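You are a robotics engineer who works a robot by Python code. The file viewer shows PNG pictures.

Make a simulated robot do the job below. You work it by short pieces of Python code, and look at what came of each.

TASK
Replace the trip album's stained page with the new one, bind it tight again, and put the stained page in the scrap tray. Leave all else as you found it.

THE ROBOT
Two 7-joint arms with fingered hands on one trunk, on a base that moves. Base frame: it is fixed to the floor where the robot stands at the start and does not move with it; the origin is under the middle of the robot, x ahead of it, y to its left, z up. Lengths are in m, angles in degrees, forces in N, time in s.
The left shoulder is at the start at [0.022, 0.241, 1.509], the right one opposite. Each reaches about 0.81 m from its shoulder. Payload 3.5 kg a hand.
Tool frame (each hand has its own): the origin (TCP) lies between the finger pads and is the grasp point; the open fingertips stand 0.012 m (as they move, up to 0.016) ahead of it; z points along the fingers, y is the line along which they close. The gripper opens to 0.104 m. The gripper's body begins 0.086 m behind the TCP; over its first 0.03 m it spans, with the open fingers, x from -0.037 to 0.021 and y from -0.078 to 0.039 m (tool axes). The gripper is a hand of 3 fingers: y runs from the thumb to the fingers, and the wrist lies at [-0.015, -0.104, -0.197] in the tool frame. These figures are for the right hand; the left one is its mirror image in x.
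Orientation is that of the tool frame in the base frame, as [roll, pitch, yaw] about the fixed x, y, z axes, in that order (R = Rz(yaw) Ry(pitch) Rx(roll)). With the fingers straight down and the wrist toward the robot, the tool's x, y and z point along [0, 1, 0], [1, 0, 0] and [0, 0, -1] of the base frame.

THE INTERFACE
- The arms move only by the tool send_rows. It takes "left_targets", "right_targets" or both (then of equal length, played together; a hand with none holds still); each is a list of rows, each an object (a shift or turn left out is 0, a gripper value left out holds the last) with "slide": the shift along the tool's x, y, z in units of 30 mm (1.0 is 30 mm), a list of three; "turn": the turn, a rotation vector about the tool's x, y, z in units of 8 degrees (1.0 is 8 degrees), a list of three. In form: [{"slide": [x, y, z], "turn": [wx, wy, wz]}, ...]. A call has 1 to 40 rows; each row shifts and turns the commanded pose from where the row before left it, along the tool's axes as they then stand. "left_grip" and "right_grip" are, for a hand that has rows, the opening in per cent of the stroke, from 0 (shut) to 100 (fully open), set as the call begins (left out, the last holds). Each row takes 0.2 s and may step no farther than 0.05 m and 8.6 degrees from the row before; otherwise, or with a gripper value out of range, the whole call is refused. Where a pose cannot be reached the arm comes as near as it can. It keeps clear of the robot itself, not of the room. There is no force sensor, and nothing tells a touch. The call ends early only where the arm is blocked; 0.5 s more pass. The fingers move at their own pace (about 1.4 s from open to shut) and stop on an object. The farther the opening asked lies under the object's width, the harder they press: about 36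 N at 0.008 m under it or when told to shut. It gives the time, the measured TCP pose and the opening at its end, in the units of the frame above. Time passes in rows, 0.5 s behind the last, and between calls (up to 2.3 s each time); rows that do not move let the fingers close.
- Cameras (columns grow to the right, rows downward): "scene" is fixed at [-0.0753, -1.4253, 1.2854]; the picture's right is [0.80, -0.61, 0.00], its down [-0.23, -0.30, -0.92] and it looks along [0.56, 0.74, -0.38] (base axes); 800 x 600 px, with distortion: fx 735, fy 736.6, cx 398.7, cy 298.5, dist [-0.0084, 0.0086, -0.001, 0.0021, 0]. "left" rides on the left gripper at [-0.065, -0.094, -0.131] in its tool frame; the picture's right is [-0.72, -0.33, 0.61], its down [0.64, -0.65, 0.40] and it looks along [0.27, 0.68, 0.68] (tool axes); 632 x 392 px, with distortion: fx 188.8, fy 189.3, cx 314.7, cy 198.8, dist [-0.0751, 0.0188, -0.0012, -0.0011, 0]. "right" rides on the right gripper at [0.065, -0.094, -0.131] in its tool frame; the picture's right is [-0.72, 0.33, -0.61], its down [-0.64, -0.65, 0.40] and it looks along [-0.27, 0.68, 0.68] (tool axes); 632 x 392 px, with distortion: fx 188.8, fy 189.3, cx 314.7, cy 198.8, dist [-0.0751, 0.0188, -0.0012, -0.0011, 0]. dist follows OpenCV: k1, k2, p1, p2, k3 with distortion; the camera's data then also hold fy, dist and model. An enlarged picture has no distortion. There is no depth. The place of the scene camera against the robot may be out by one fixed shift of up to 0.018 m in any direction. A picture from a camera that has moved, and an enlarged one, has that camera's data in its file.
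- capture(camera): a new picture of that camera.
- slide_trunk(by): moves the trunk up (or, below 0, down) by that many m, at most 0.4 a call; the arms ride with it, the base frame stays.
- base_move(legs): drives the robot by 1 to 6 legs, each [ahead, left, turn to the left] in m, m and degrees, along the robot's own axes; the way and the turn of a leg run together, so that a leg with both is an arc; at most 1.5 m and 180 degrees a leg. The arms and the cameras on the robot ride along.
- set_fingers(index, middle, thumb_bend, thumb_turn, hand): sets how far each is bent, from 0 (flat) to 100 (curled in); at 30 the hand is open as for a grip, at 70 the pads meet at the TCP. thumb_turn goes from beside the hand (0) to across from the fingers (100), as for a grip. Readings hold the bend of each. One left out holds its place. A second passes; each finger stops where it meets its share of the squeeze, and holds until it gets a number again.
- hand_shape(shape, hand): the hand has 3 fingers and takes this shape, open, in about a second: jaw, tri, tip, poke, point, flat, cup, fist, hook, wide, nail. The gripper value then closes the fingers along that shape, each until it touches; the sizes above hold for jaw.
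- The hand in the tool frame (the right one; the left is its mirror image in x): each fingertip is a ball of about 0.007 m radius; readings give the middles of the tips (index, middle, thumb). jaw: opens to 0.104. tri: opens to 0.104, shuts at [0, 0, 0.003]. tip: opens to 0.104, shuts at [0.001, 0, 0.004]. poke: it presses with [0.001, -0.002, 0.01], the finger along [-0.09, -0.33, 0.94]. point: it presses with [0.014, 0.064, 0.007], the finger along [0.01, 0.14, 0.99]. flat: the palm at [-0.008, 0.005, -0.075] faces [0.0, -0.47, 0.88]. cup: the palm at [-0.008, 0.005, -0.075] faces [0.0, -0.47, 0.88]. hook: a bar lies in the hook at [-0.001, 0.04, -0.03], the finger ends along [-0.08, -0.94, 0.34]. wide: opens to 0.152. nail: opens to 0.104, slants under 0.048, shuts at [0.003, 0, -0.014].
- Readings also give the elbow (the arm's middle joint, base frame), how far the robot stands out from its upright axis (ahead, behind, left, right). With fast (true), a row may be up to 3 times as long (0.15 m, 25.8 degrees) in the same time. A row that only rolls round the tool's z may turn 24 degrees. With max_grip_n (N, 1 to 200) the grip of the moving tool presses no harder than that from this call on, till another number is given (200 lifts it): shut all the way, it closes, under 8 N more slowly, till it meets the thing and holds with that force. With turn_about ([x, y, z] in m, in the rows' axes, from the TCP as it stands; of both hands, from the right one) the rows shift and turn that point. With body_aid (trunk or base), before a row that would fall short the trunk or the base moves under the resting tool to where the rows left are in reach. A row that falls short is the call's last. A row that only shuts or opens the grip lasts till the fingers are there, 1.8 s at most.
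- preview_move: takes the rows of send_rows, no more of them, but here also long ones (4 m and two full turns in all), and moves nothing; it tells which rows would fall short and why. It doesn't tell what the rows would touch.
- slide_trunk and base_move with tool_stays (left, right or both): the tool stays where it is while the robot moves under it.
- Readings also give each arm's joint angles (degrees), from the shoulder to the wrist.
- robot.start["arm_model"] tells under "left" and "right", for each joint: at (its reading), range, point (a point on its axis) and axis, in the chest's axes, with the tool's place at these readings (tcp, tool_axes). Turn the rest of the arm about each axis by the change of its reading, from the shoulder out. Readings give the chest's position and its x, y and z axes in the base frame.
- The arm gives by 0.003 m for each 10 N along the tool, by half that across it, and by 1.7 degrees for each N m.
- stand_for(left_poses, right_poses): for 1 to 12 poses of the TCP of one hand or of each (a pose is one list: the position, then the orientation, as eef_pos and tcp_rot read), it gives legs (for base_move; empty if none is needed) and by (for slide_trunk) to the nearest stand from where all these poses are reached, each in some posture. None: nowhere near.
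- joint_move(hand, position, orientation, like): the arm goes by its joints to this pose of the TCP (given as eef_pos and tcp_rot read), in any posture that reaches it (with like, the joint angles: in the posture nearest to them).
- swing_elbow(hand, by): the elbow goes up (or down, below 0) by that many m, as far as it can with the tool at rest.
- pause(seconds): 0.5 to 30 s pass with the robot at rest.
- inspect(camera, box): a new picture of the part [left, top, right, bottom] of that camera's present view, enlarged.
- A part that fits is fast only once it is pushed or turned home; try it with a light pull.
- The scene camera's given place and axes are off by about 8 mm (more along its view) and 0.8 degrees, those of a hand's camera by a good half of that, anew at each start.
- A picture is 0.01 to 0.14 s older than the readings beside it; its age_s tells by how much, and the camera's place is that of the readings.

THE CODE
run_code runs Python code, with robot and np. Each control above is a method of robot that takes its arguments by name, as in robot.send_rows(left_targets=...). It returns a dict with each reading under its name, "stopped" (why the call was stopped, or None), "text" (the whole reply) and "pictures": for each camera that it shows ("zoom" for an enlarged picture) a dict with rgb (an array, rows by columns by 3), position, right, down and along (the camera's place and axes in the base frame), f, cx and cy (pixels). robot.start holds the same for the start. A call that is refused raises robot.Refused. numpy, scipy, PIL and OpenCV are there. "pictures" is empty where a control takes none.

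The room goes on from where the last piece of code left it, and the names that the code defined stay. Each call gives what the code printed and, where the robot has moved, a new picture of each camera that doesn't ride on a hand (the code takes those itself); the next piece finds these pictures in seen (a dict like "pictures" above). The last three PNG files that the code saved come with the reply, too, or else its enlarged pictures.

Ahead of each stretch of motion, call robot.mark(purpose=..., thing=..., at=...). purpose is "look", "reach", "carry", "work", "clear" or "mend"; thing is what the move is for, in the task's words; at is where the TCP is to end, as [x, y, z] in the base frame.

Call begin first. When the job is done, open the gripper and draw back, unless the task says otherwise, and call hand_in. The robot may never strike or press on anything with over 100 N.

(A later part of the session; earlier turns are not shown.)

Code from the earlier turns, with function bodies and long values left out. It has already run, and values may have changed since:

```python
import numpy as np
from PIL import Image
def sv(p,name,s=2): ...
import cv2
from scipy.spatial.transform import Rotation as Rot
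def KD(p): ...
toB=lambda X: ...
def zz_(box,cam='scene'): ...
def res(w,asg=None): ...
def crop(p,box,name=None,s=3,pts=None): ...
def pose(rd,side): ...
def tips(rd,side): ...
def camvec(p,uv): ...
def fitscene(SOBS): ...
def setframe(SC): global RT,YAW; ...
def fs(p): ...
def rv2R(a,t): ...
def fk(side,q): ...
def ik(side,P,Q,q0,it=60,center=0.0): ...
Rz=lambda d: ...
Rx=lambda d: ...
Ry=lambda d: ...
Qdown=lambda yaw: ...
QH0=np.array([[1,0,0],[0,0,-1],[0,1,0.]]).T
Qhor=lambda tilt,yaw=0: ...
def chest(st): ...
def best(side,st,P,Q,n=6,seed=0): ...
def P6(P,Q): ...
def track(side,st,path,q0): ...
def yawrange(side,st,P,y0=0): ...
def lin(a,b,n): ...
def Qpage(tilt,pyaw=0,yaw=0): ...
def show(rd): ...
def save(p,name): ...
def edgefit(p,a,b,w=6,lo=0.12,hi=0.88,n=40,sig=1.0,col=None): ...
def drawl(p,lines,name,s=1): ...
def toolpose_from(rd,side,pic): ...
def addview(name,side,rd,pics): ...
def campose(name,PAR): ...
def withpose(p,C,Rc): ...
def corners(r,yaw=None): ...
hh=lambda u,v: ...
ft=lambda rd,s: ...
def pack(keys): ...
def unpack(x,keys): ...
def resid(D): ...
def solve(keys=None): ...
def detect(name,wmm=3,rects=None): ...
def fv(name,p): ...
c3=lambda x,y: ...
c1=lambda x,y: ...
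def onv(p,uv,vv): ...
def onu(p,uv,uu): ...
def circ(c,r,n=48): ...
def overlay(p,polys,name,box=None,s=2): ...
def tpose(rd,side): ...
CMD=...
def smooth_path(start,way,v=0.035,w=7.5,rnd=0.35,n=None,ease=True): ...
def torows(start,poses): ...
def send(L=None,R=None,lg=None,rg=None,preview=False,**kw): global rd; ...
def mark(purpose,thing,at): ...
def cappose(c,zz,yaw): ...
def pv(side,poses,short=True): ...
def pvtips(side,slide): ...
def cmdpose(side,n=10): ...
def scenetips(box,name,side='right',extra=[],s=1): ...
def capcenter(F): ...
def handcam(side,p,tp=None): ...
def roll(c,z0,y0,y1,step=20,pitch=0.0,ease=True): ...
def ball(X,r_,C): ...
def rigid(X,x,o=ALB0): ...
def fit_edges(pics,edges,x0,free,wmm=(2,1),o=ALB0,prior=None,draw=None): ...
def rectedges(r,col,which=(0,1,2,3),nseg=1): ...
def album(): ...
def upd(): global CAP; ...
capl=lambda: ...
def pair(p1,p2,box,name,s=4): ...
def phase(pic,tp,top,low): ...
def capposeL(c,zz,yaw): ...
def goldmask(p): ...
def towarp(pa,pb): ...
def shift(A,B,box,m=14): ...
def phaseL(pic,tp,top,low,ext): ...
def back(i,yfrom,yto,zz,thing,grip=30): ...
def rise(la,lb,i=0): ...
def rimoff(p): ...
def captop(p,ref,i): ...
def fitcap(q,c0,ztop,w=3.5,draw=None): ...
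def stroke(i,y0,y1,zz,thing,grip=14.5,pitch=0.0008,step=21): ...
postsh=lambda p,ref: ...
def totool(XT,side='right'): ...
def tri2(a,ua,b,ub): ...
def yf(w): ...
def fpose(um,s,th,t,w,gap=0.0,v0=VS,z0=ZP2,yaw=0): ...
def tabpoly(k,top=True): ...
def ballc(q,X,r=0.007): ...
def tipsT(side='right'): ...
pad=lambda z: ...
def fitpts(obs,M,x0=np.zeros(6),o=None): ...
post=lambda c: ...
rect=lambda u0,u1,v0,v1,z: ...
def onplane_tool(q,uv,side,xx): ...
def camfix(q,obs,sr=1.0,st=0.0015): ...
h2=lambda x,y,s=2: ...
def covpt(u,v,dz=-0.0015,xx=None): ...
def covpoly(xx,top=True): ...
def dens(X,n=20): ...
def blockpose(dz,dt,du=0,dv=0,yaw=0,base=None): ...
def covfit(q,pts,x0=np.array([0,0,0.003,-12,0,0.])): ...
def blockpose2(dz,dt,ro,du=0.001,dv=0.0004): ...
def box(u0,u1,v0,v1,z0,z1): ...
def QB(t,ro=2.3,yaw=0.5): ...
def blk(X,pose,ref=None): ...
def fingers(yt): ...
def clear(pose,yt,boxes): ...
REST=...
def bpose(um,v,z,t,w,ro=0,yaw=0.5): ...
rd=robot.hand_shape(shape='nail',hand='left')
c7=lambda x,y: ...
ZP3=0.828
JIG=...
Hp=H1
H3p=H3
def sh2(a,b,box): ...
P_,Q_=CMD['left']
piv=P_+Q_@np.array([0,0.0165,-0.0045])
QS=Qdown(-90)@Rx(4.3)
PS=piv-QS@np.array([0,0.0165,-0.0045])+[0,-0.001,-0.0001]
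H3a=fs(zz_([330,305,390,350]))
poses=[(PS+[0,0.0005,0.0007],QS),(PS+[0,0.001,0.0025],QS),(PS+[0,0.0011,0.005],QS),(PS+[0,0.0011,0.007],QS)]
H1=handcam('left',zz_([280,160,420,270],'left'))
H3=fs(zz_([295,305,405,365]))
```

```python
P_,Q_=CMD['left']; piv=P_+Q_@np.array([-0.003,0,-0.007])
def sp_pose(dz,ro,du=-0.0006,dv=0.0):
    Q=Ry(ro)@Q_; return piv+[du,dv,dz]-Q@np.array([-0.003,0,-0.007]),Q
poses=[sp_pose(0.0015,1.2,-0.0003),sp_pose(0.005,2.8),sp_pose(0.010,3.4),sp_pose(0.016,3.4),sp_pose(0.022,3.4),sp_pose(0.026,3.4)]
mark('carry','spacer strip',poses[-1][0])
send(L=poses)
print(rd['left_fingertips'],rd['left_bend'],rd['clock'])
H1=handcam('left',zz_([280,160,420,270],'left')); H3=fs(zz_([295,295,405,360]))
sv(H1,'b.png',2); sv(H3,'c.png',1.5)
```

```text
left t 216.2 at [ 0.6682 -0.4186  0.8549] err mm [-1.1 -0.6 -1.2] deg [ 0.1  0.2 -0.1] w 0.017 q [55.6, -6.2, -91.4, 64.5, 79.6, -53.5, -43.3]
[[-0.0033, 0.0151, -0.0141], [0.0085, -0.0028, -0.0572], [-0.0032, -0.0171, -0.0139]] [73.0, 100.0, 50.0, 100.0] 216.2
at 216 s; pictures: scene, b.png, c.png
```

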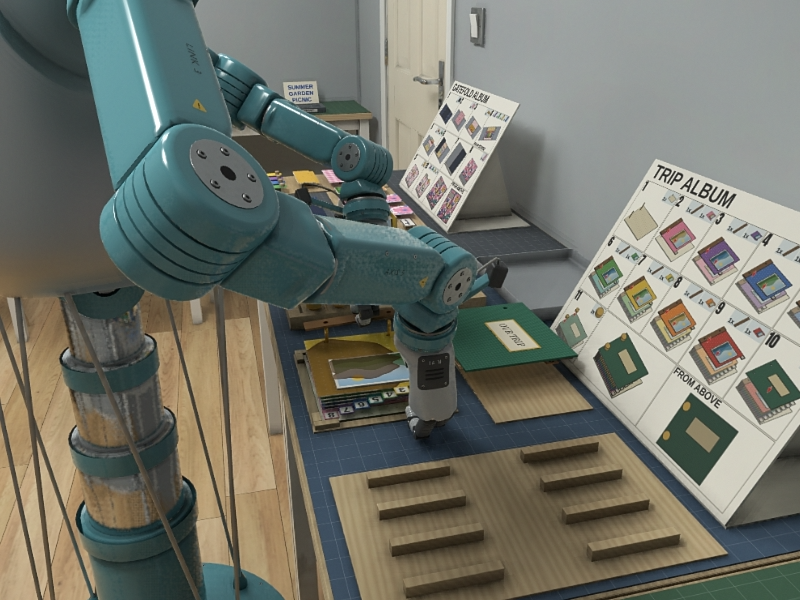

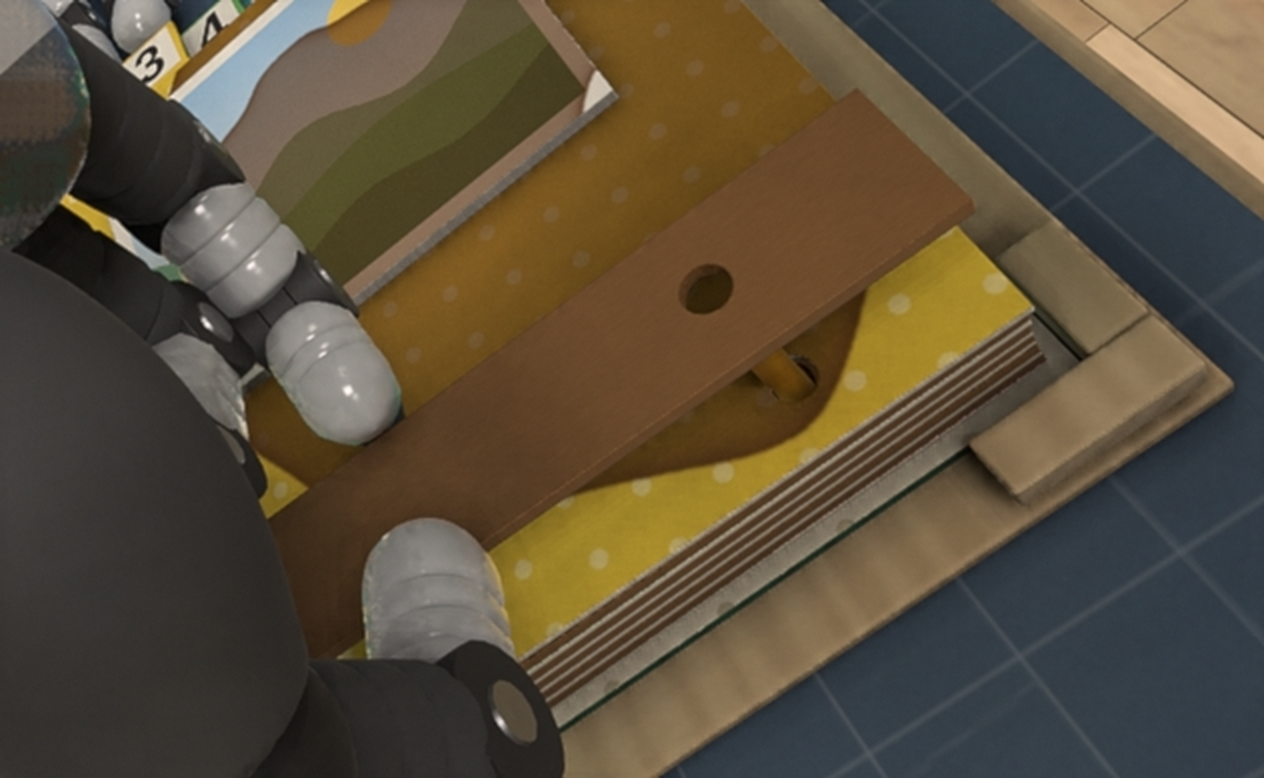

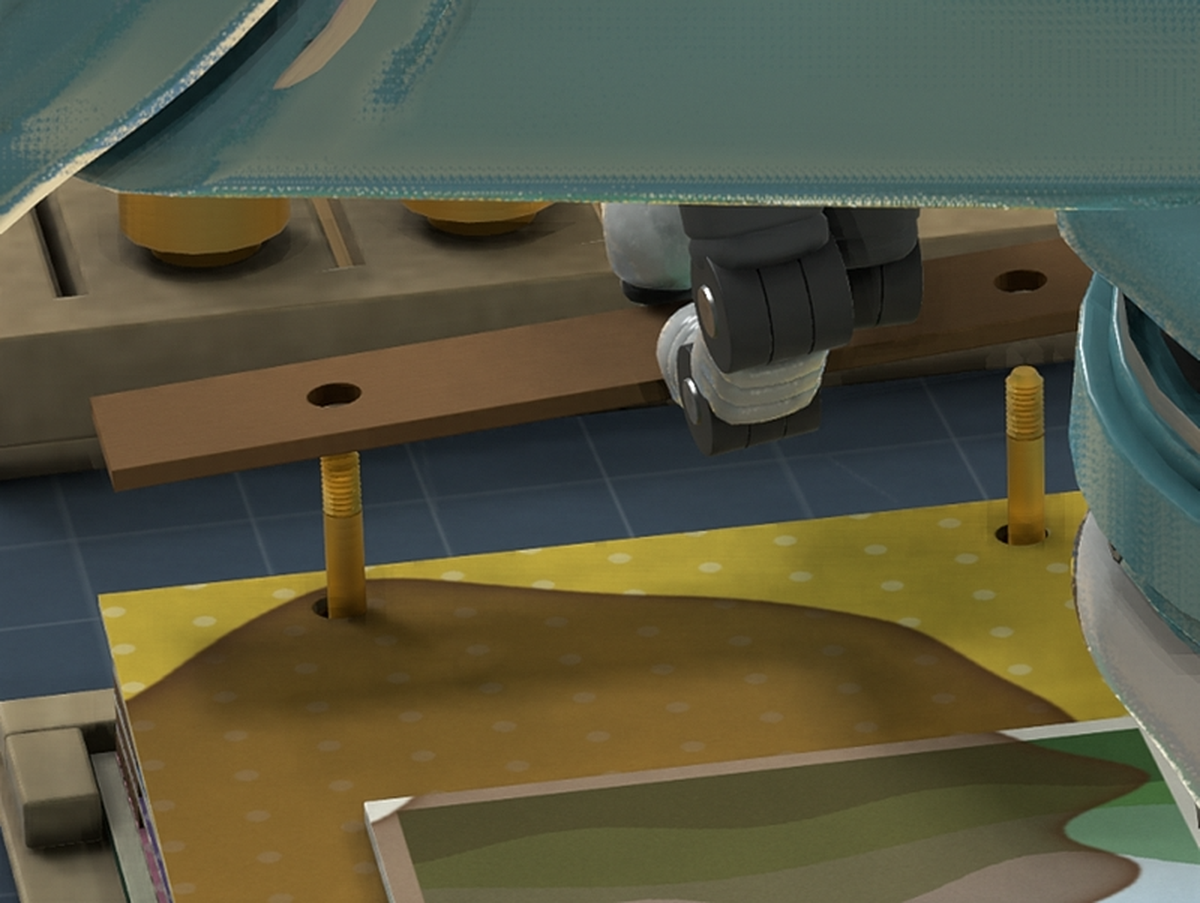

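```python
CMD['left']=cmdpose('left'); CMD['right']=cmdpose('right')
LOFF=(CMD['left'][0].copy(),CMD['left'][1].copy())
LW=(np.array([0.555,-0.215,0.905]),Rz(12)@LOFF[1])
def pv2(L,R):
    n=max(len(L),len(R)); L=L+[L[-1]]*(n-len(L)); R=R+[R[-1]]*(n-len(R))
    r=robot.preview_move(left_targets=torows(CMD['left'],L),right_targets=torows(CMD['right'],R)); return r['text'].split('\n')[0][:330]
mid=[CMD['right'],(np.array([0.705,-0.55,0.89]),Qhor(15)),(np.array([0.78,-0.53,0.90]),Qhor(12,-18)),(np.array([0.84,-0.49,0.90]),Qhor(12,-40)),(np.array([0.89,-0.43,0.90]),Qhor(12,-60))]
for P_,t,yw,py in [((0.985,-0.30,0.852),20,-90,0),((0.985,-0.315,0.852),20,-90,0),((0.985,-0.315,0.852),20,-82,0),((0.985,-0.315,0.848),28,-85,0),((0.985,-0.31,0.852),18,-90,15),((0.985,-0.29,0.852),18,-90,15)]:
    print(P_,t,yw,py,pv2([LW],mid+[(np.array([0.94,-0.36,0.89]),Qpage(12,py,yw+12)),(np.array(P_),Qpage(t,py,yw))]))
```

```text
(0.985, -0.3, 0.852) 20 -90 0 right hand would fall short: row 6, 7 (row 6: the arm would meet the robot's body; short by 0.058 m and 12.0 degrees; another posture of the arm reaches the last pose; with body_aid the robot looks for a place from which the rows are in reach)
(0.985, -0.315, 0.852) 20 -90 0 right hand would fall short: row 6, 7 (row 6: the arm would meet the robot's body; short by 0.058 m and 12.0 degrees; another posture of the arm reaches the last pose; with body_aid the robot looks for a place from which the rows are in reach)
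(0.985, -0.315, 0.852) 20 -82 0 right hand would fall short: row 6, 7 (row 6: the arm would meet the robot's body; short by 0.041 m and 5.0 degrees; another posture of the arm reaches the last pose; with body_aid the robot looks for a place from which the rows are in reach)
(0.985, -0.315, 0.848) 28 -85 0 right hand would fall short: row 6, 7 (row 6: the arm would meet the robot's body; short by 0.05 m and 8.0 degrees; another posture of the arm reaches the last pose; with body_aid the robot looks for a place from which the rows are in reach)
(0.985, -0.31, 0.852) 18 -90 15 right hand would fall short: row 7 (row 7: the arm would meet the robot's body; short by 0.071 m and 12.0 degrees; another posture of the arm reaches the last pose; with body_aid the robot looks for a place from which the rows are in reach)
(0.985, -0.29, 0.852) 18 -90 15 right hand would fall short: row 7 (row 7: the arm would meet the robot's body; short by 0.085 m and 12.0 degrees; another posture of the arm reaches the last pose; with body_aid the robot looks for a place from which the rows are in reach)
at 216 s; pictures: scene
```

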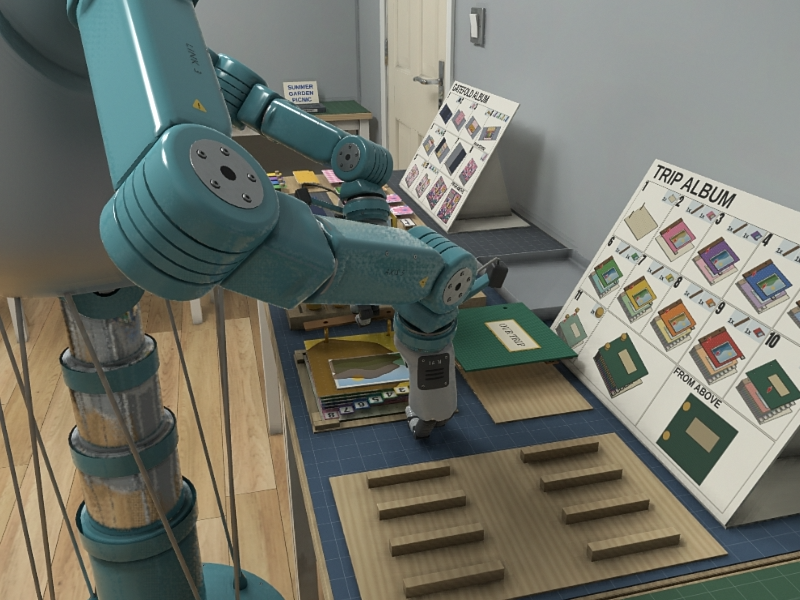

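```python
def traypath(P_,t,yw,py,n=30):
    way=[(np.array([0.705,-0.55,0.89]),Qpage(15,py,0)),(np.array([0.84,-0.50,0.905]),Qpage(12,py,yw*0.45)),(np.array(P_)+[-0.03,-0.04,0.045],Qpage(14,py,yw*0.9)),(np.array(P_),Qpage(t,py,yw))]
    return smooth_path(CMD['right'],way,n=n)
for P_,t,yw,py in [((0.985,-0.315,0.852),20,-90,0),((0.985,-0.315,0.852),20,-82,0),((0.985,-0.315,0.852),20,-85,15),((0.985,-0.315,0.852),20,-85,30),((0.985,-0.315,0.852),12,-85,40),((0.985,-0.315,0.852),35,-85,20),
                   ((1.05,-0.32,0.84),20,0,-45),((1.045,-0.32,0.845),15,0,-55),((1.04,-0.325,0.85),15,-10,-45)]:
    print(P_,t,yw,py,pv2([LW],traypath(P_,t,yw,py)))
```

```text
(0.985, -0.315, 0.852) 20 -90 0 right hand would fall short: row 23, 24, 25, 26, 27, 28, 29, 30 (row 23: the arm would meet the robot's body; short by 0.014 m and 3.0 degrees; another posture of the arm reaches the last pose; with body_aid the robot looks for a place from which the rows are in reach)
(0.985, -0.315, 0.852) 20 -82 0 right hand would fall short: row 24, 25, 26, 27, 28, 29, 30 (row 24: the arm would meet the robot's body; short by 0.013 m and 2.0 degrees; another posture of the arm reaches the last pose; with body_aid the robot looks for a place from which the rows are in reach)
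(0.985, -0.315, 0.852) 20 -85 15 right hand would fall short: row 28, 29, 30 (row 28: the arm would meet the robot's body; short by 0.011 m and 2.0 degrees; another posture of the arm reaches the last pose; with body_aid the robot looks for a place from which the rows are in reach)
(0.985, -0.315, 0.852) 20 -85 30 every row is in reach
(0.985, -0.315, 0.852) 12 -85 40 every row is in reach
(0.985, -0.315, 0.852) 35 -85 20 every row is in reach
(1.05, -0.32, 0.84) 20 0 -45 right hand would fall short: row 29, 30 (row 29: the arm is stretched; short by 0.006 m and 0.0 degrees; the last pose is in reach with the trunk moved by -0.1 m; with body_aid the robot looks for a place from which the rows are in reach)
(1.045, -0.32, 0.845) 15 0 -55 right hand would fall short: row 30 (row 30: the arm is stretched; short by 0.006 m and 0.0 degrees; the last pose is in reach with the trunk moved by -0.1 m; with body_aid the robot looks for a place from which the rows are in reach)
(1.04, -0.325, 0.85) 15 -10 -45 every row is in reach
at 216 s; pictures: scene
```

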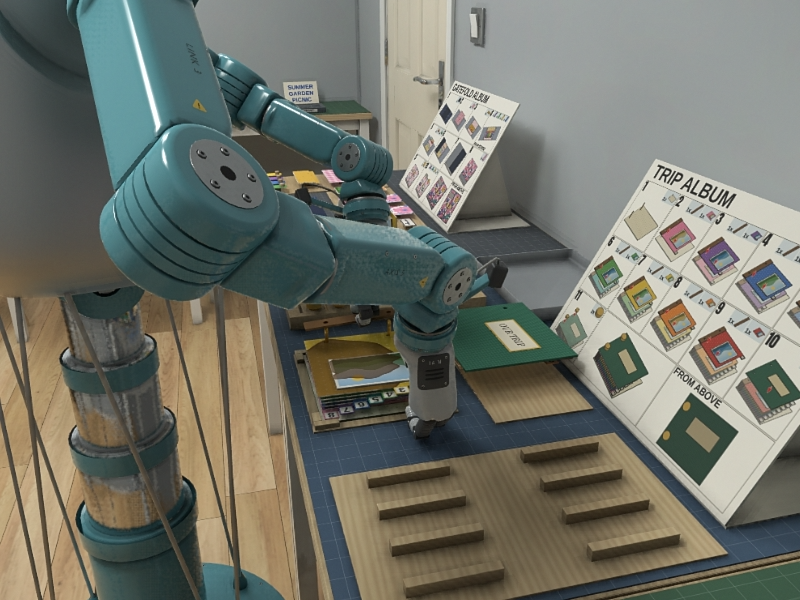

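```python
def ppose(um,s,th,t,w,gap=0.0,py=0,z0=ZP3,v0=-0.4065):
    a=np.radians(th); d=np.array([0,-np.cos(a),np.sin(a)]); n=np.array([0,np.sin(a),np.cos(a)])
    B=np.array([um,v0,z0])+s*d-(0.007+gap)*n; Q=Rx(-th)@Rz(py)@Rx(-(t-th))@QH0
    return B-Q@np.array([-0.011,yf(w),0.004]),Q
W=0.025
psR=[ppose(0.694,0.193,0,35,W,0.002),ppose(0.694,0.183,0,35,W,0.0018),ppose(0.694,0.174,0,35,W,0.0016),ppose(0.694,0.169,0,35,W,0.0014),ppose(0.694,0.168,0.3,35,W),
     ppose(0.694,0.1678,2,34,W),ppose(0.694,0.1675,4.5,32,W),ppose(0.694,0.167,7.5,29.5,W),ppose(0.694,0.165,10.5,27,W,py=1),ppose(0.6935,0.160,13,24,W,py=4),
     ppose(0.693,0.154,14.3,21.5,W,py=10),ppose(0.692,0.150,14.8,19.5,W,py=16),ppose(0.691,0.1475,15,18.3,W,py=21),ppose(0.690,0.146,15,17.8,W,py=25)]
for p_ in psR: print(p_[0].round(4),{k:float(v) for k,v in clear(p_,0.0195,{**REST,**JIG}).items() if v<6})
psL=smooth_path(CMD['left'],[(LOFF[0]+[-0.004,0.012,0.022],LOFF[1]),(np.array([0.60,-0.31,0.90]),Rz(6)@LOFF[1]),LW],v=0.02,w=3)
print(len(psL),len(psR),pv2(psL,psR))
```

```text
[ 0.705  -0.5916  0.8373] {}
[ 0.705  -0.5816  0.8375] {'base': 4.5}
[ 0.705  -0.5726  0.8377] {'base': 3.2, 'back': 3.6, 'tab4': 3.7}
[ 0.705  -0.5676  0.8379] {'base': 3.4, 'back': 2.2, 'stack': 3.9, 'tab4': 3.7}
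[ 0.705  -0.5666  0.8401] {'base': 5.6, 'back': 4.0, 'stack': 3.0, 'tab4': 3.1}
[ 0.705  -0.5669  0.8453] {'stack': 3.2, 'tab4': 2.8}
[ 0.705  -0.5671  0.8528] {'tab4': 4.7}
[ 0.705  -0.5669  0.8618] {}
[ 0.705  -0.5645  0.8703] {}
[ 0.7045 -0.5589  0.8764] {}
[ 0.7041 -0.5522  0.8784] {}
[ 0.7032 -0.5476  0.8785] {}
[ 0.7023 -0.5445  0.8781] {}
[ 0.7013 -0.5424  0.8775] {}
14 14 every row is in reach
at 216 s; pictures: scene
```

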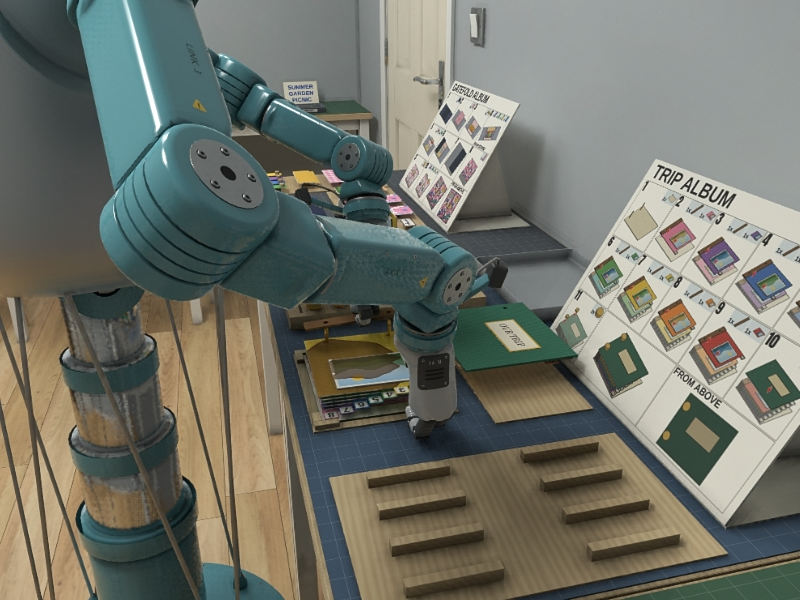

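```python
q=fs(zz_([375,370,455,445]))
t3=np.array([toB(x_) for x_ in [[0.682,-0.5648,0.8292],[0.6811,-0.581,0.8292],[0.6995,-0.5809,0.8292],[0.7,-0.565,0.8292]]])
fm=fingers(0.0195)['m'][0]; P,Q=CMD['right']
overlay(q,[t3]+[ballc(q,x_) for x_ in tipsT()[:2]]+[ballc(q,P+Q@fm[8],0.009),ballc(q,P+Q@fm[16],0.0075)],'a.png',s=1.5); print(tipsT())
```

```text
[[ 0.7107 -0.6065  0.818 ]
 [ 0.6945 -0.6054  0.8186]
 [ 0.705  -0.5832  0.8528]]
at 216 s; pictures: a.png
```

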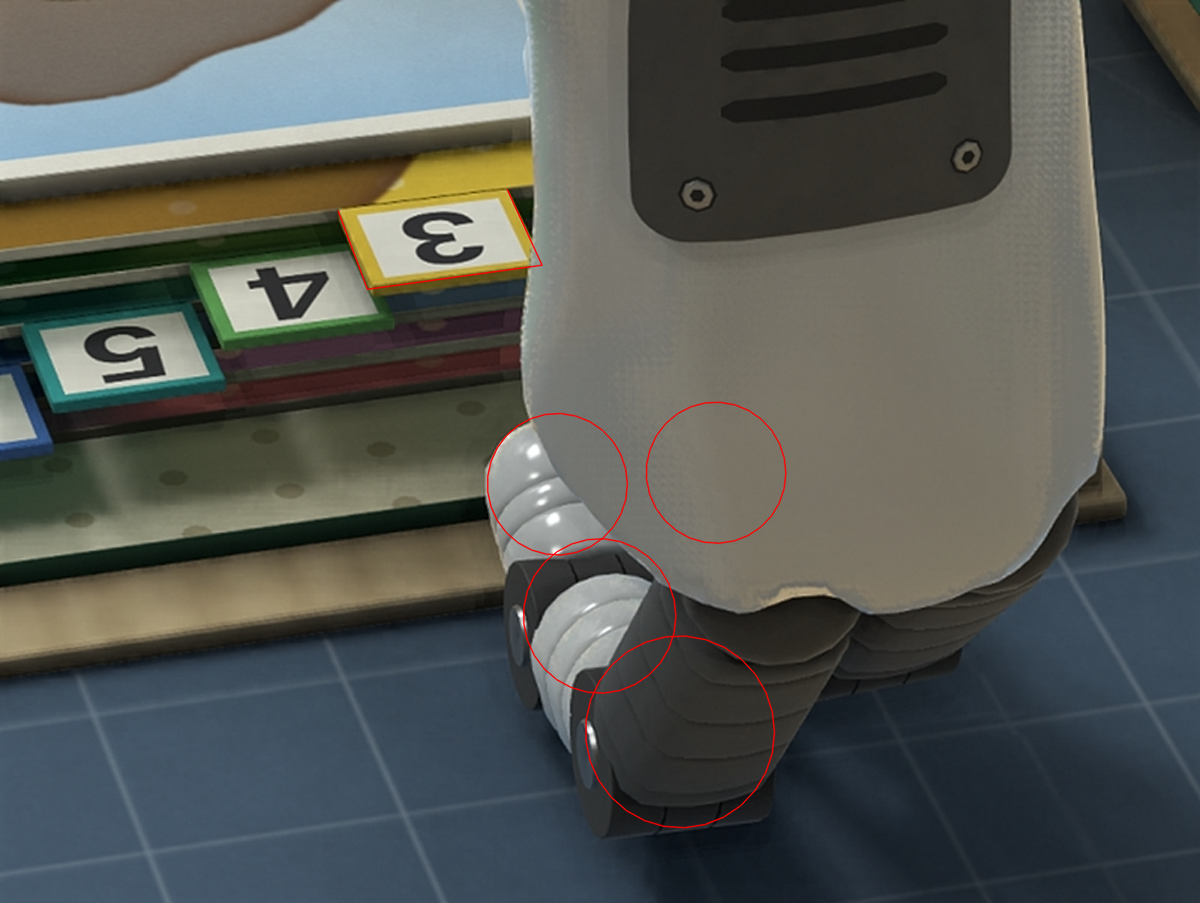

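```python
mark('reach','stained page',psR[-1][0])
send(L=psL,R=psR)
print(rd['right_fingertips'],rd['left_fingertips'])
CMD['left']=cmdpose('left'); CMD['right']=cmdpose('right')
sv(zz_([200,140,420,330],'right'),'a.png',2)
pl=robot.capture(camera='left')['pictures']['left']; sv(pl,'b.png',2)
J1=handcam('left',zz_([280,160,420,270],'left')); print(sh2(H1,J1,(330,120,380,170)),sh2(H1,J1,(400,35,495,115)))
```

```text
left t 219.6 at [ 0.554  -0.2159  0.9052] err mm [-1.  -0.9  0.2] deg [-0.  -0.3 -0.3] w 0.017 q [57.1, 43.4, -92.7, 118.8, 69.1, -49.8, -23.5]
right t 219.6 at [ 0.7023 -0.542   0.8768] err mm [ 1.   0.5 -0.7] deg [0.3 0.2 0.2] w 0.0254 q [0.0, 51.7, -16.8, 92.0, 87.5, -79.2, 89.9]
[[0.0056, 0.0205, 0.0039], [-0.0106, 0.0194, 0.0044], [-0.0001, -0.0213, 0.003]] [[-0.0033, 0.0151, -0.0141], [0.0085, -0.0028, -0.0572], [-0.0023, -0.0181, -0.0145]]
[ -9.54 -11.66   0.3 ] [  9.03 -14.     0.08]
at 220 s; pictures: scene, a.png, b.png
```

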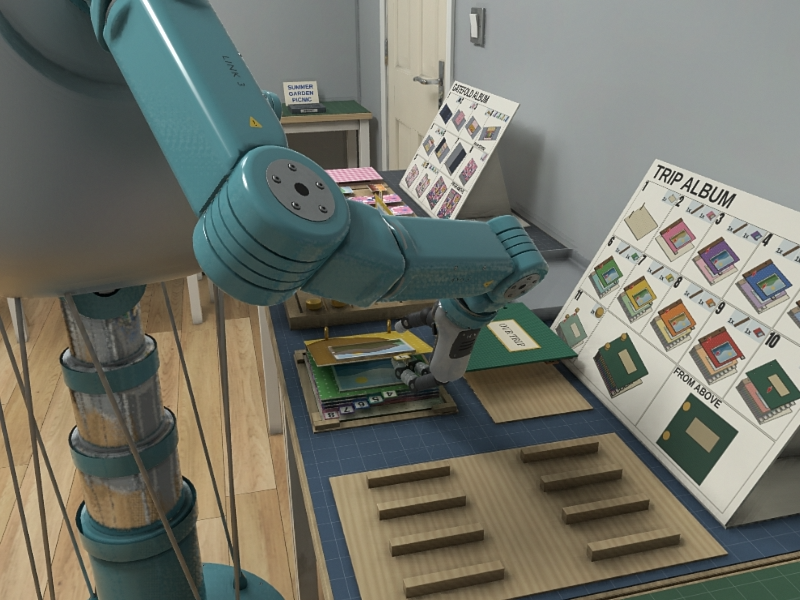

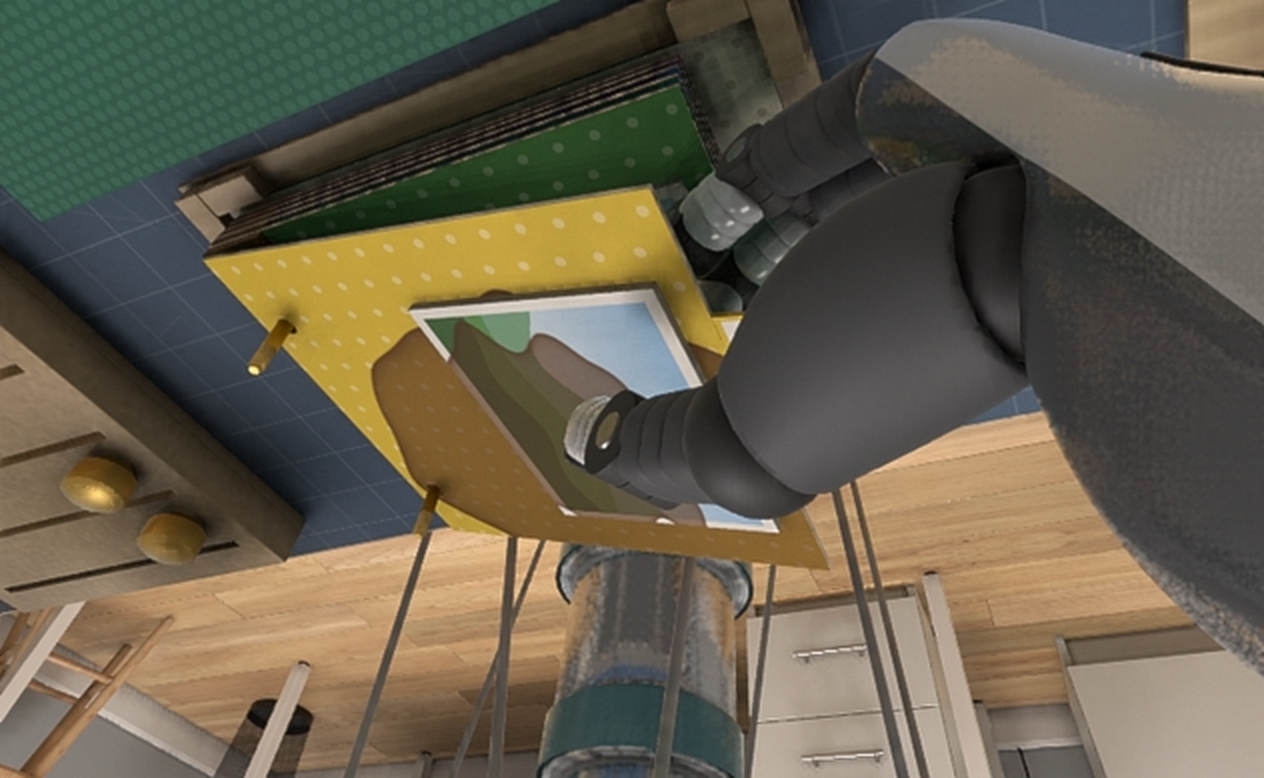

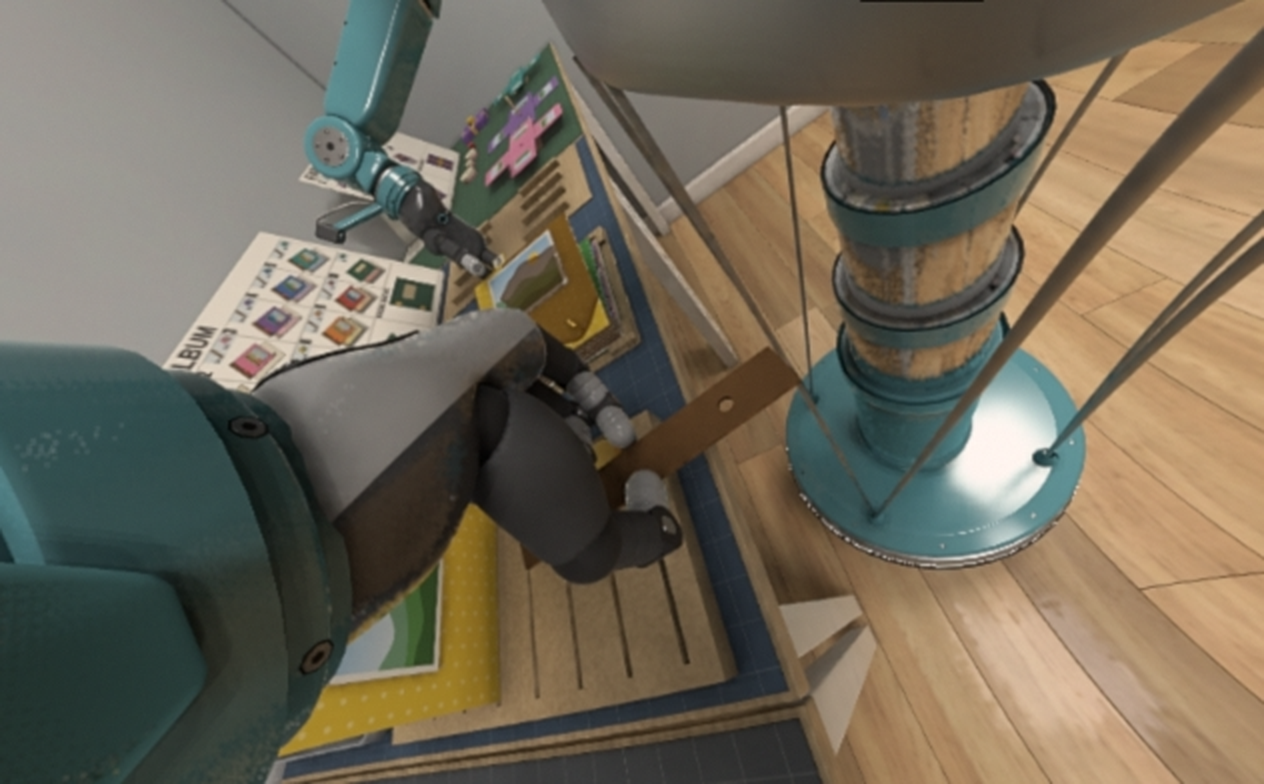

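```python
Image.fromarray(np.concatenate([H1['rgb'],J1['rgb']],0)).resize((948,1167),Image.LANCZOS).save('a.png')
qq=fs(zz_([295,295,475,420])); overlay(qq,[ballc(qq,x_) for x_ in tipsT()],'b.png',s=1.5)
```

```text
at 220 s; pictures: a.png, b.png
```

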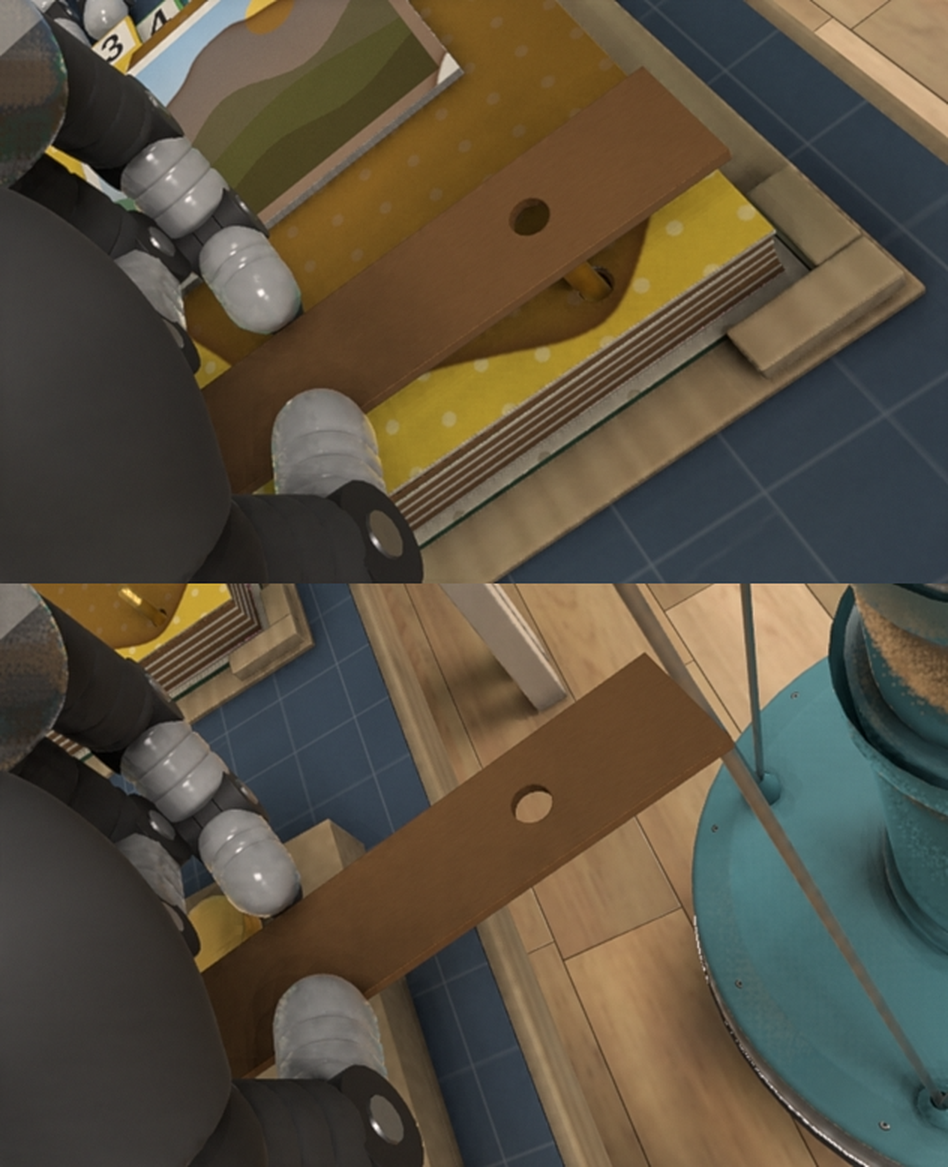

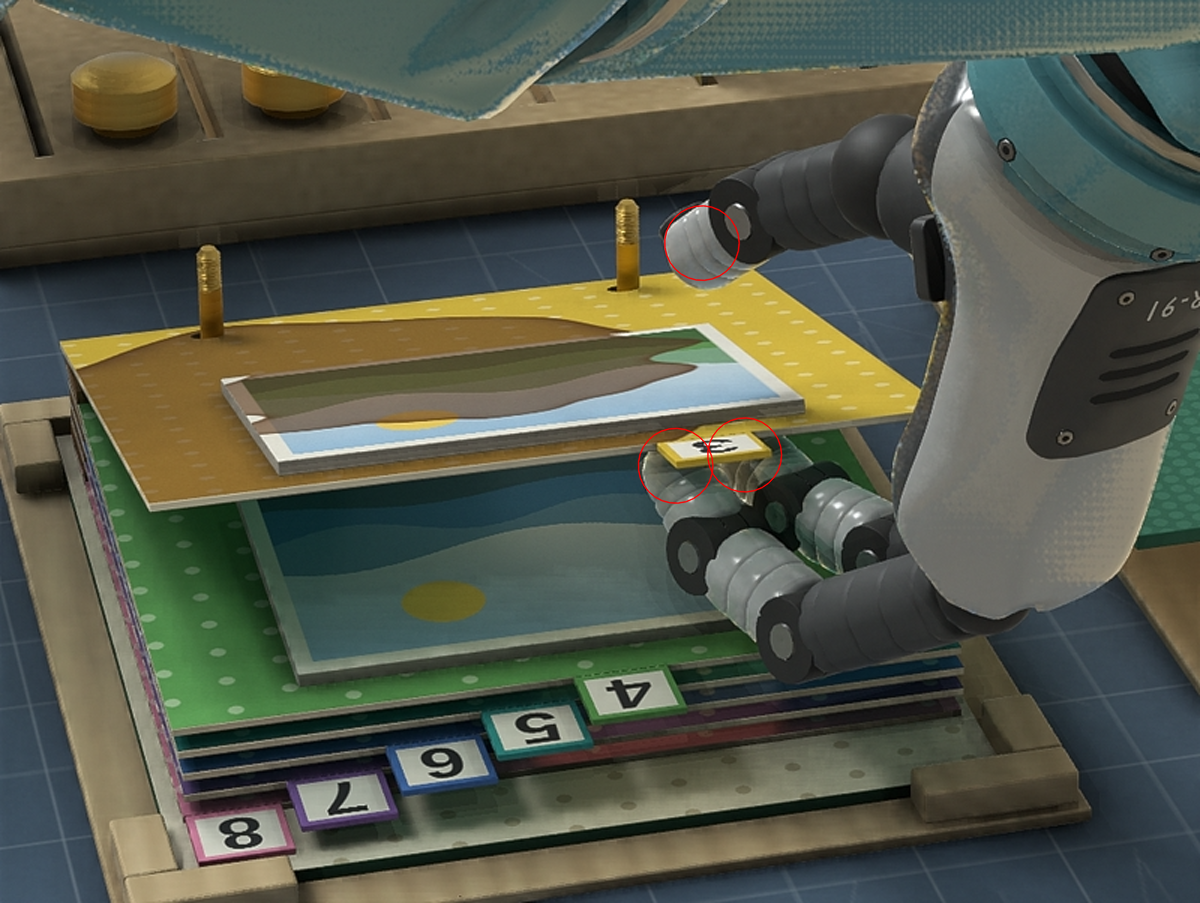

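```python
PR,QR=CMD['right']
mark('reach','stained page',PR+QR@np.array([0,0.004,0]))
send(R=[(PR+QR@np.array([0,0.002,0]),QR),(PR+QR@np.array([0,0.004,0]),QR),(PR+QR@np.array([0,0.004,0]),QR)],rg=0,max_grip_n=18)
print(rd['right_fingertips'],rd['right_bend'])
PR,QR=CMD['right']; PB0=(PR.copy(),QR.copy()); HOLE=np.array([0.667,-0.4185,0.832])
K0=handcam('right',zz_([200,140,420,330],'right'))
poses=[blockpose(0.002,0.3,0.0003),blockpose(0.006,0.8,0.0007),blockpose(0.012,1.6,0.0009),blockpose(0.018,2.4,0.0009),blockpose(0.022,3,0.0009)]
mark('carry','stained page',poses[-1][0])
send(R=poses)
K1=handcam('right',zz_([200,140,420,330],'right')); sv(K0,'a.png',1.5); sv(K1,'b.png',1.5)
qq=fs(zz_([295,295,475,420])); sv(qq,'c.png',1.5)
```

```text
right t 220.6 at [ 0.7014 -0.5434  0.8741] err mm [0.1 0.2 0.5] deg [0.3 0.1 0.2] w 0.0 q [-0.1, 51.5, -16.9, 91.3, 87.3, -79.0, 89.3]
[[0.0065, 0.0084, 0.0049], [-0.0102, 0.0085, 0.0051], [0.0003, -0.0098, 0.0042]] [68.0, 69.0, 71.0, 100.0]
right t 222.2 at [ 0.7024 -0.5452  0.8887] err mm [ 0.2  0.4 -0.3] deg [-0.1 -0.1 -0. ] w 0.0 q [-1.2, 52.5, -14.8, 92.0, 90.6, -79.4, 87.5]
at 222 s; pictures: scene, a.png, b.png, c.png
```

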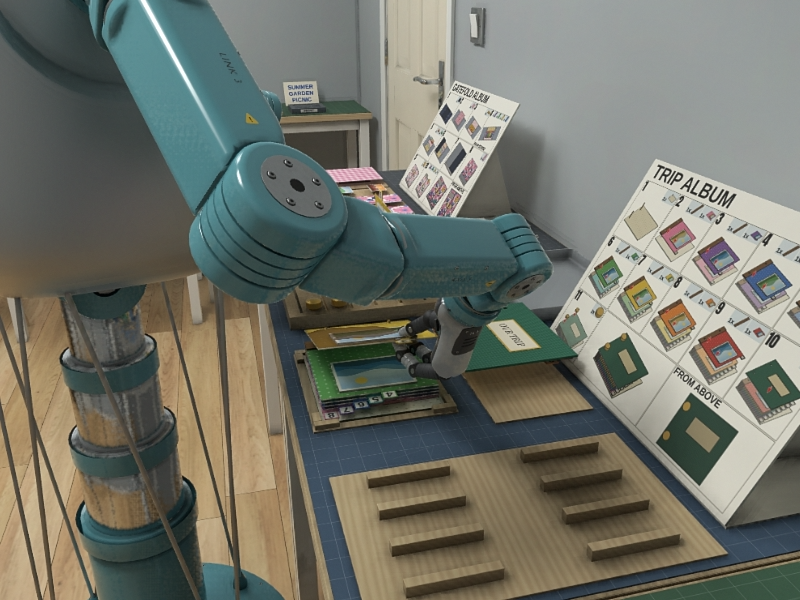

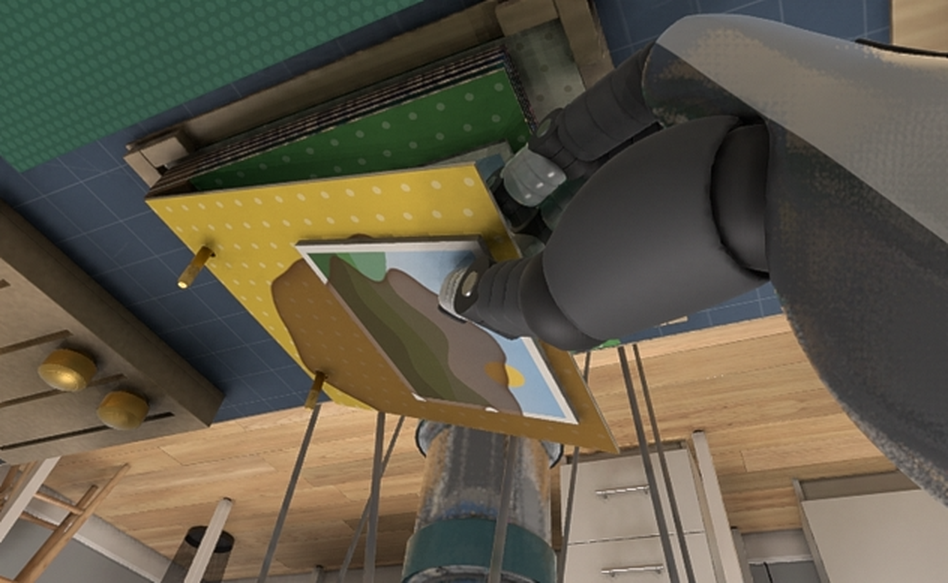

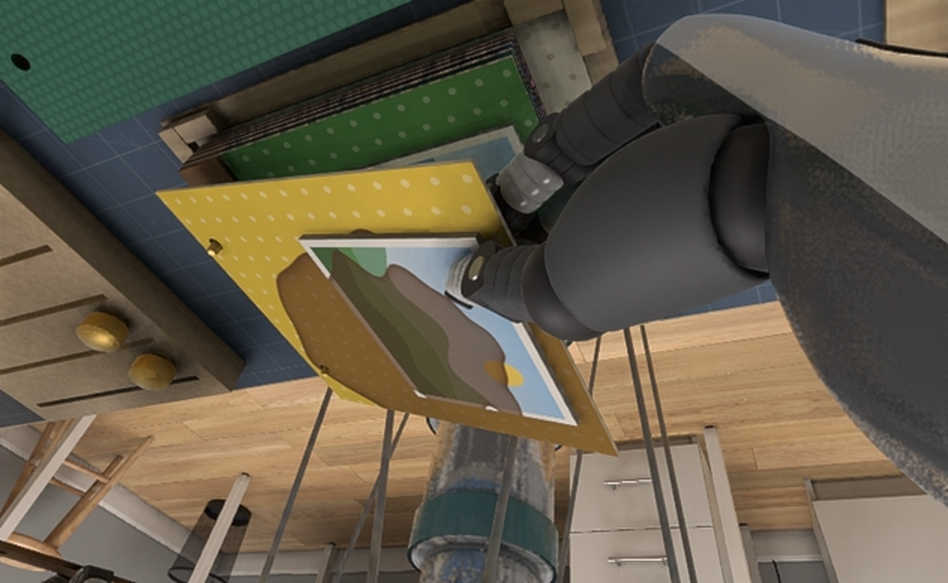

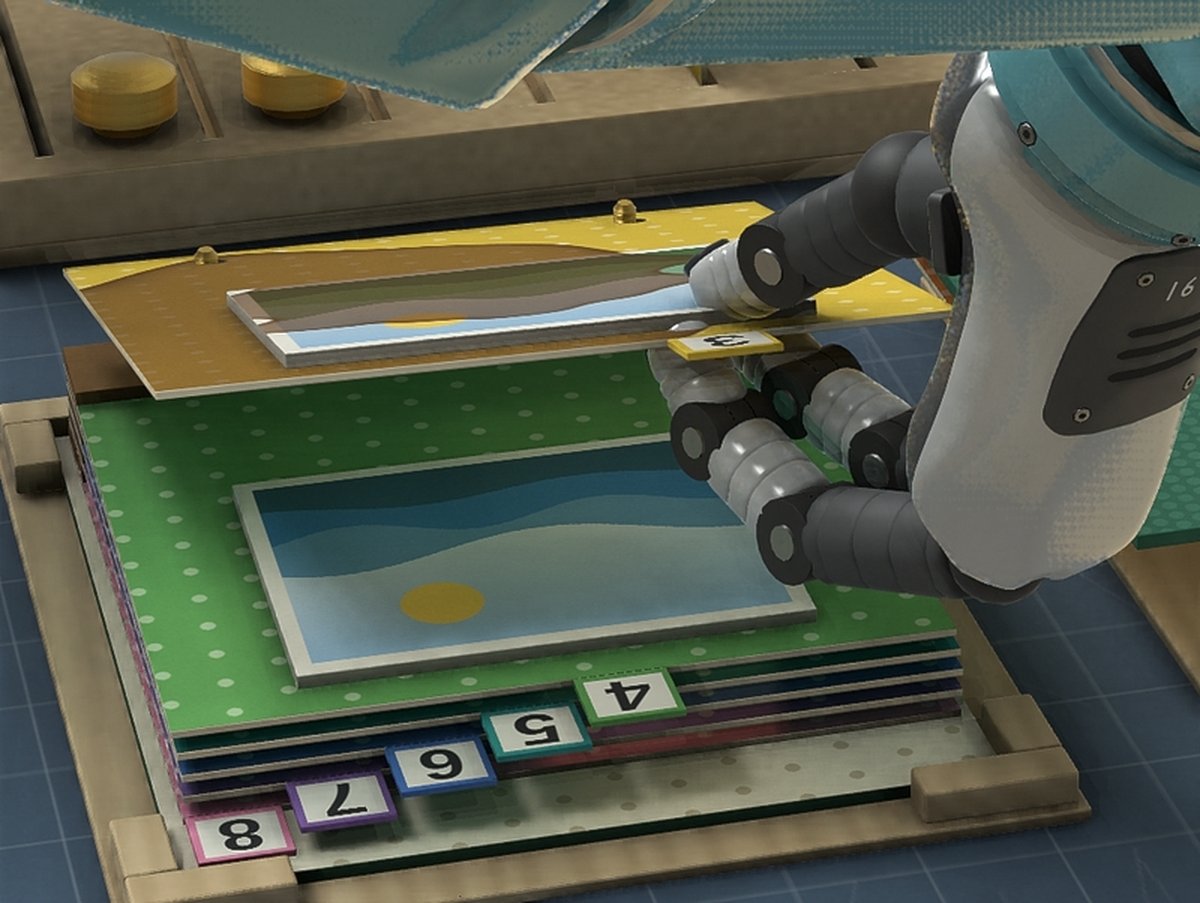

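```python
CMD['right']=cmdpose('right')
PGP={'sn':(0.591,-0.4075,0.8292),'sf':(0.741,-0.4075,0.8292),'fn':(0.591,-0.565,0.8292),'ff':(0.741,-0.565,0.8292),
     'ta':(0.6855,-0.581,0.8292),'tb':(0.7037,-0.581,0.8292),'hn':(0.621,-0.4186,0.8292),'hf':(0.711,-0.4186,0.8292)}
ob=[(K1,h2(*uv,1.5),k) for k,uv in dict(sf=(156,191),ff=(472,161),fn=(617,456)).items()]+[(qq,h2(*uv,1.5),k) for k,uv in dict(sn=(63,268),sf=(756,201),fn=(155,396),ta=(686,355),tb=(783,345)).items()]
xp,r=fitpts(ob,PGP,np.array([0,0,0.02,-17,0,0.])); print(xp,r)
PP,QP_=CMD['right']
PAGE_T=np.array([QP_.T@(rigid(np.array([PGP[k]]),xp)[0]-PP) for k in ('sn','sf','ff','tb','ta','fn')]); print(PAGE_T.round(4))
RPG=QP_.T@Rot.from_rotvec(np.radians(xp[3:])).as_matrix()   # page axes in the tool frame
def pagepose(P,tilt,yaw,roll=0): return np.array(P,float),Rz(yaw)@Rx(-tilt)@Ry(roll)@RPG.T
def pagepts(pose,n=8):
    X=pose[0]+PAGE_T@pose[1].T; return dens(np.r_[X,X[:1]],n)
def obst(X):
    d={}
    bx=lambda b:np.linalg.norm(np.maximum(0,np.maximum(np.array(b[0::2])-X,X-np.array(b[1::2]))),axis=1).min()
    d['new']=bx((0.752,0.765,-0.29,-0.135,0.8,0.98)); d['blk']=bx((0.77,0.933,-0.57,-0.383,0.8,0.843)); d['post']=bx((0.618,0.715,-0.422,-0.415,0.8,0.853)); d['rack']=bx((0.58,0.903,-0.305,-0.122,0.8,0.822))
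    du=(0.94+0.57*(X[:,2]-0.8)-X[:,0])*0.87; dv=X[:,1]+0.440; d['board']=np.linalg.norm(np.maximum(0,np.c_[du,dv]),axis=1).min()
    d['rim']=min(bx(b) for b in [(0.941,0.944,-0.373,-0.125,0.8,0.822),(1.143,1.146,-0.373,-0.125,0.8,0.822),(0.941,1.146,-0.373,-0.370,0.8,0.822),(0.941,1.146,-0.128,-0.125,0.8,0.822)])
    return {k:int(v*1e3) for k,v in d.items() if v<0.04}
END=pagepose((0.995,-0.305,0.852),18,-87)
print((END[0]+PAGE_T@END[1].T).round(4))
way=[pagepose(PP+[0,0,0.02],13,0),pagepose((0.78,-0.535,0.915),11,-14),pagepose((0.865,-0.465,0.912),11,-45),pagepose((0.93,-0.37,0.905),12,-74),pagepose((0.988,-0.312,0.885),14,-86),END]
psR=smooth_path(CMD['right'],way,v=0.022,w=5.5,rnd=0.45)
for p_ in psR: print(p_[0].round(3),obst(pagepts(p_)),pagepts(p_)[:,2].min().round(3))
LW2=(np.array([0.592,-0.155,0.90]),Rz(45)@LOFF[1])
psL=smooth_path(CMD['left'],[LW2],v=0.01,w=4)
print(len(psR),len(psL),pv2(psL,psR))
```

```text
[  0.0018   0.004    0.0185 -16.4414   0.6345  -0.4809] [ 0.  -1.2  0.1 -2.1  1.2 -1.9  0.   0.3 -0.5 -0.8 -2.  -0.9 -0.1 -0.3  0.5 -0.5]
[[-0.0384  0.004   0.1774]
 [ 0.0971  0.0086  0.1132]
 [ 0.0298  0.0033 -0.0292]
 [-0.0107  0.0017 -0.0277]
 [-0.0271  0.0011 -0.0199]
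 [-0.1057 -0.0012  0.035 ]]
[[ 1.1252 -0.1876  0.805 ]
 [ 1.133  -0.3373  0.805 ]
 [ 0.9834 -0.3452  0.8537]
 [ 0.9663 -0.3087  0.8587]
 [ 0.9653 -0.2906  0.8587]
 [ 0.9756 -0.1954  0.8537]]
[ 0.702 -0.546  0.898] {'blk': 31, 'post': 9} 0.859
[ 0.71  -0.545  0.909] {'blk': 36, 'post': 24} 0.875
[ 0.731 -0.542  0.911] {'blk': 35, 'post': 29} 0.878
[ 0.751 -0.539  0.913] {'blk': 37, 'post': 33} 0.881
[ 0.771 -0.534  0.914] {'post': 38} 0.883
[ 0.788 -0.526  0.914] {} 0.884
[ 0.804 -0.515  0.914] {} 0.884
[ 0.818 -0.503  0.914] {} 0.884
[ 0.833 -0.491  0.913] {} 0.883
[ 0.847 -0.479  0.912] {} 0.882
[ 0.861 -0.465  0.912] {'board': 35} 0.881
[ 0.874 -0.45   0.911] {'board': 28} 0.88
[ 0.886 -0.434  0.91 ] {'board': 26} 0.879
[ 0.898 -0.417  0.908] {'board': 27} 0.877
[ 0.91  -0.399  0.907] {'board': 31} 0.875
[ 0.922 -0.382  0.905] {'board': 38} 0.873
[ 0.935 -0.366  0.902] {} 0.869
[ 0.949 -0.351  0.898] {} 0.864
[ 0.964 -0.336  0.893] {'rim': 39} 0.858
[ 0.978 -0.322  0.888] {'rim': 37} 0.852
[ 0.989 -0.311  0.878] {'rim': 20} 0.838
[ 0.993 -0.307  0.861] {'rim': 10} 0.817
[ 0.995 -0.305  0.852] {'rim': 9} 0.805
23 10 every row is in reach
at 222 s; pictures: scene
```

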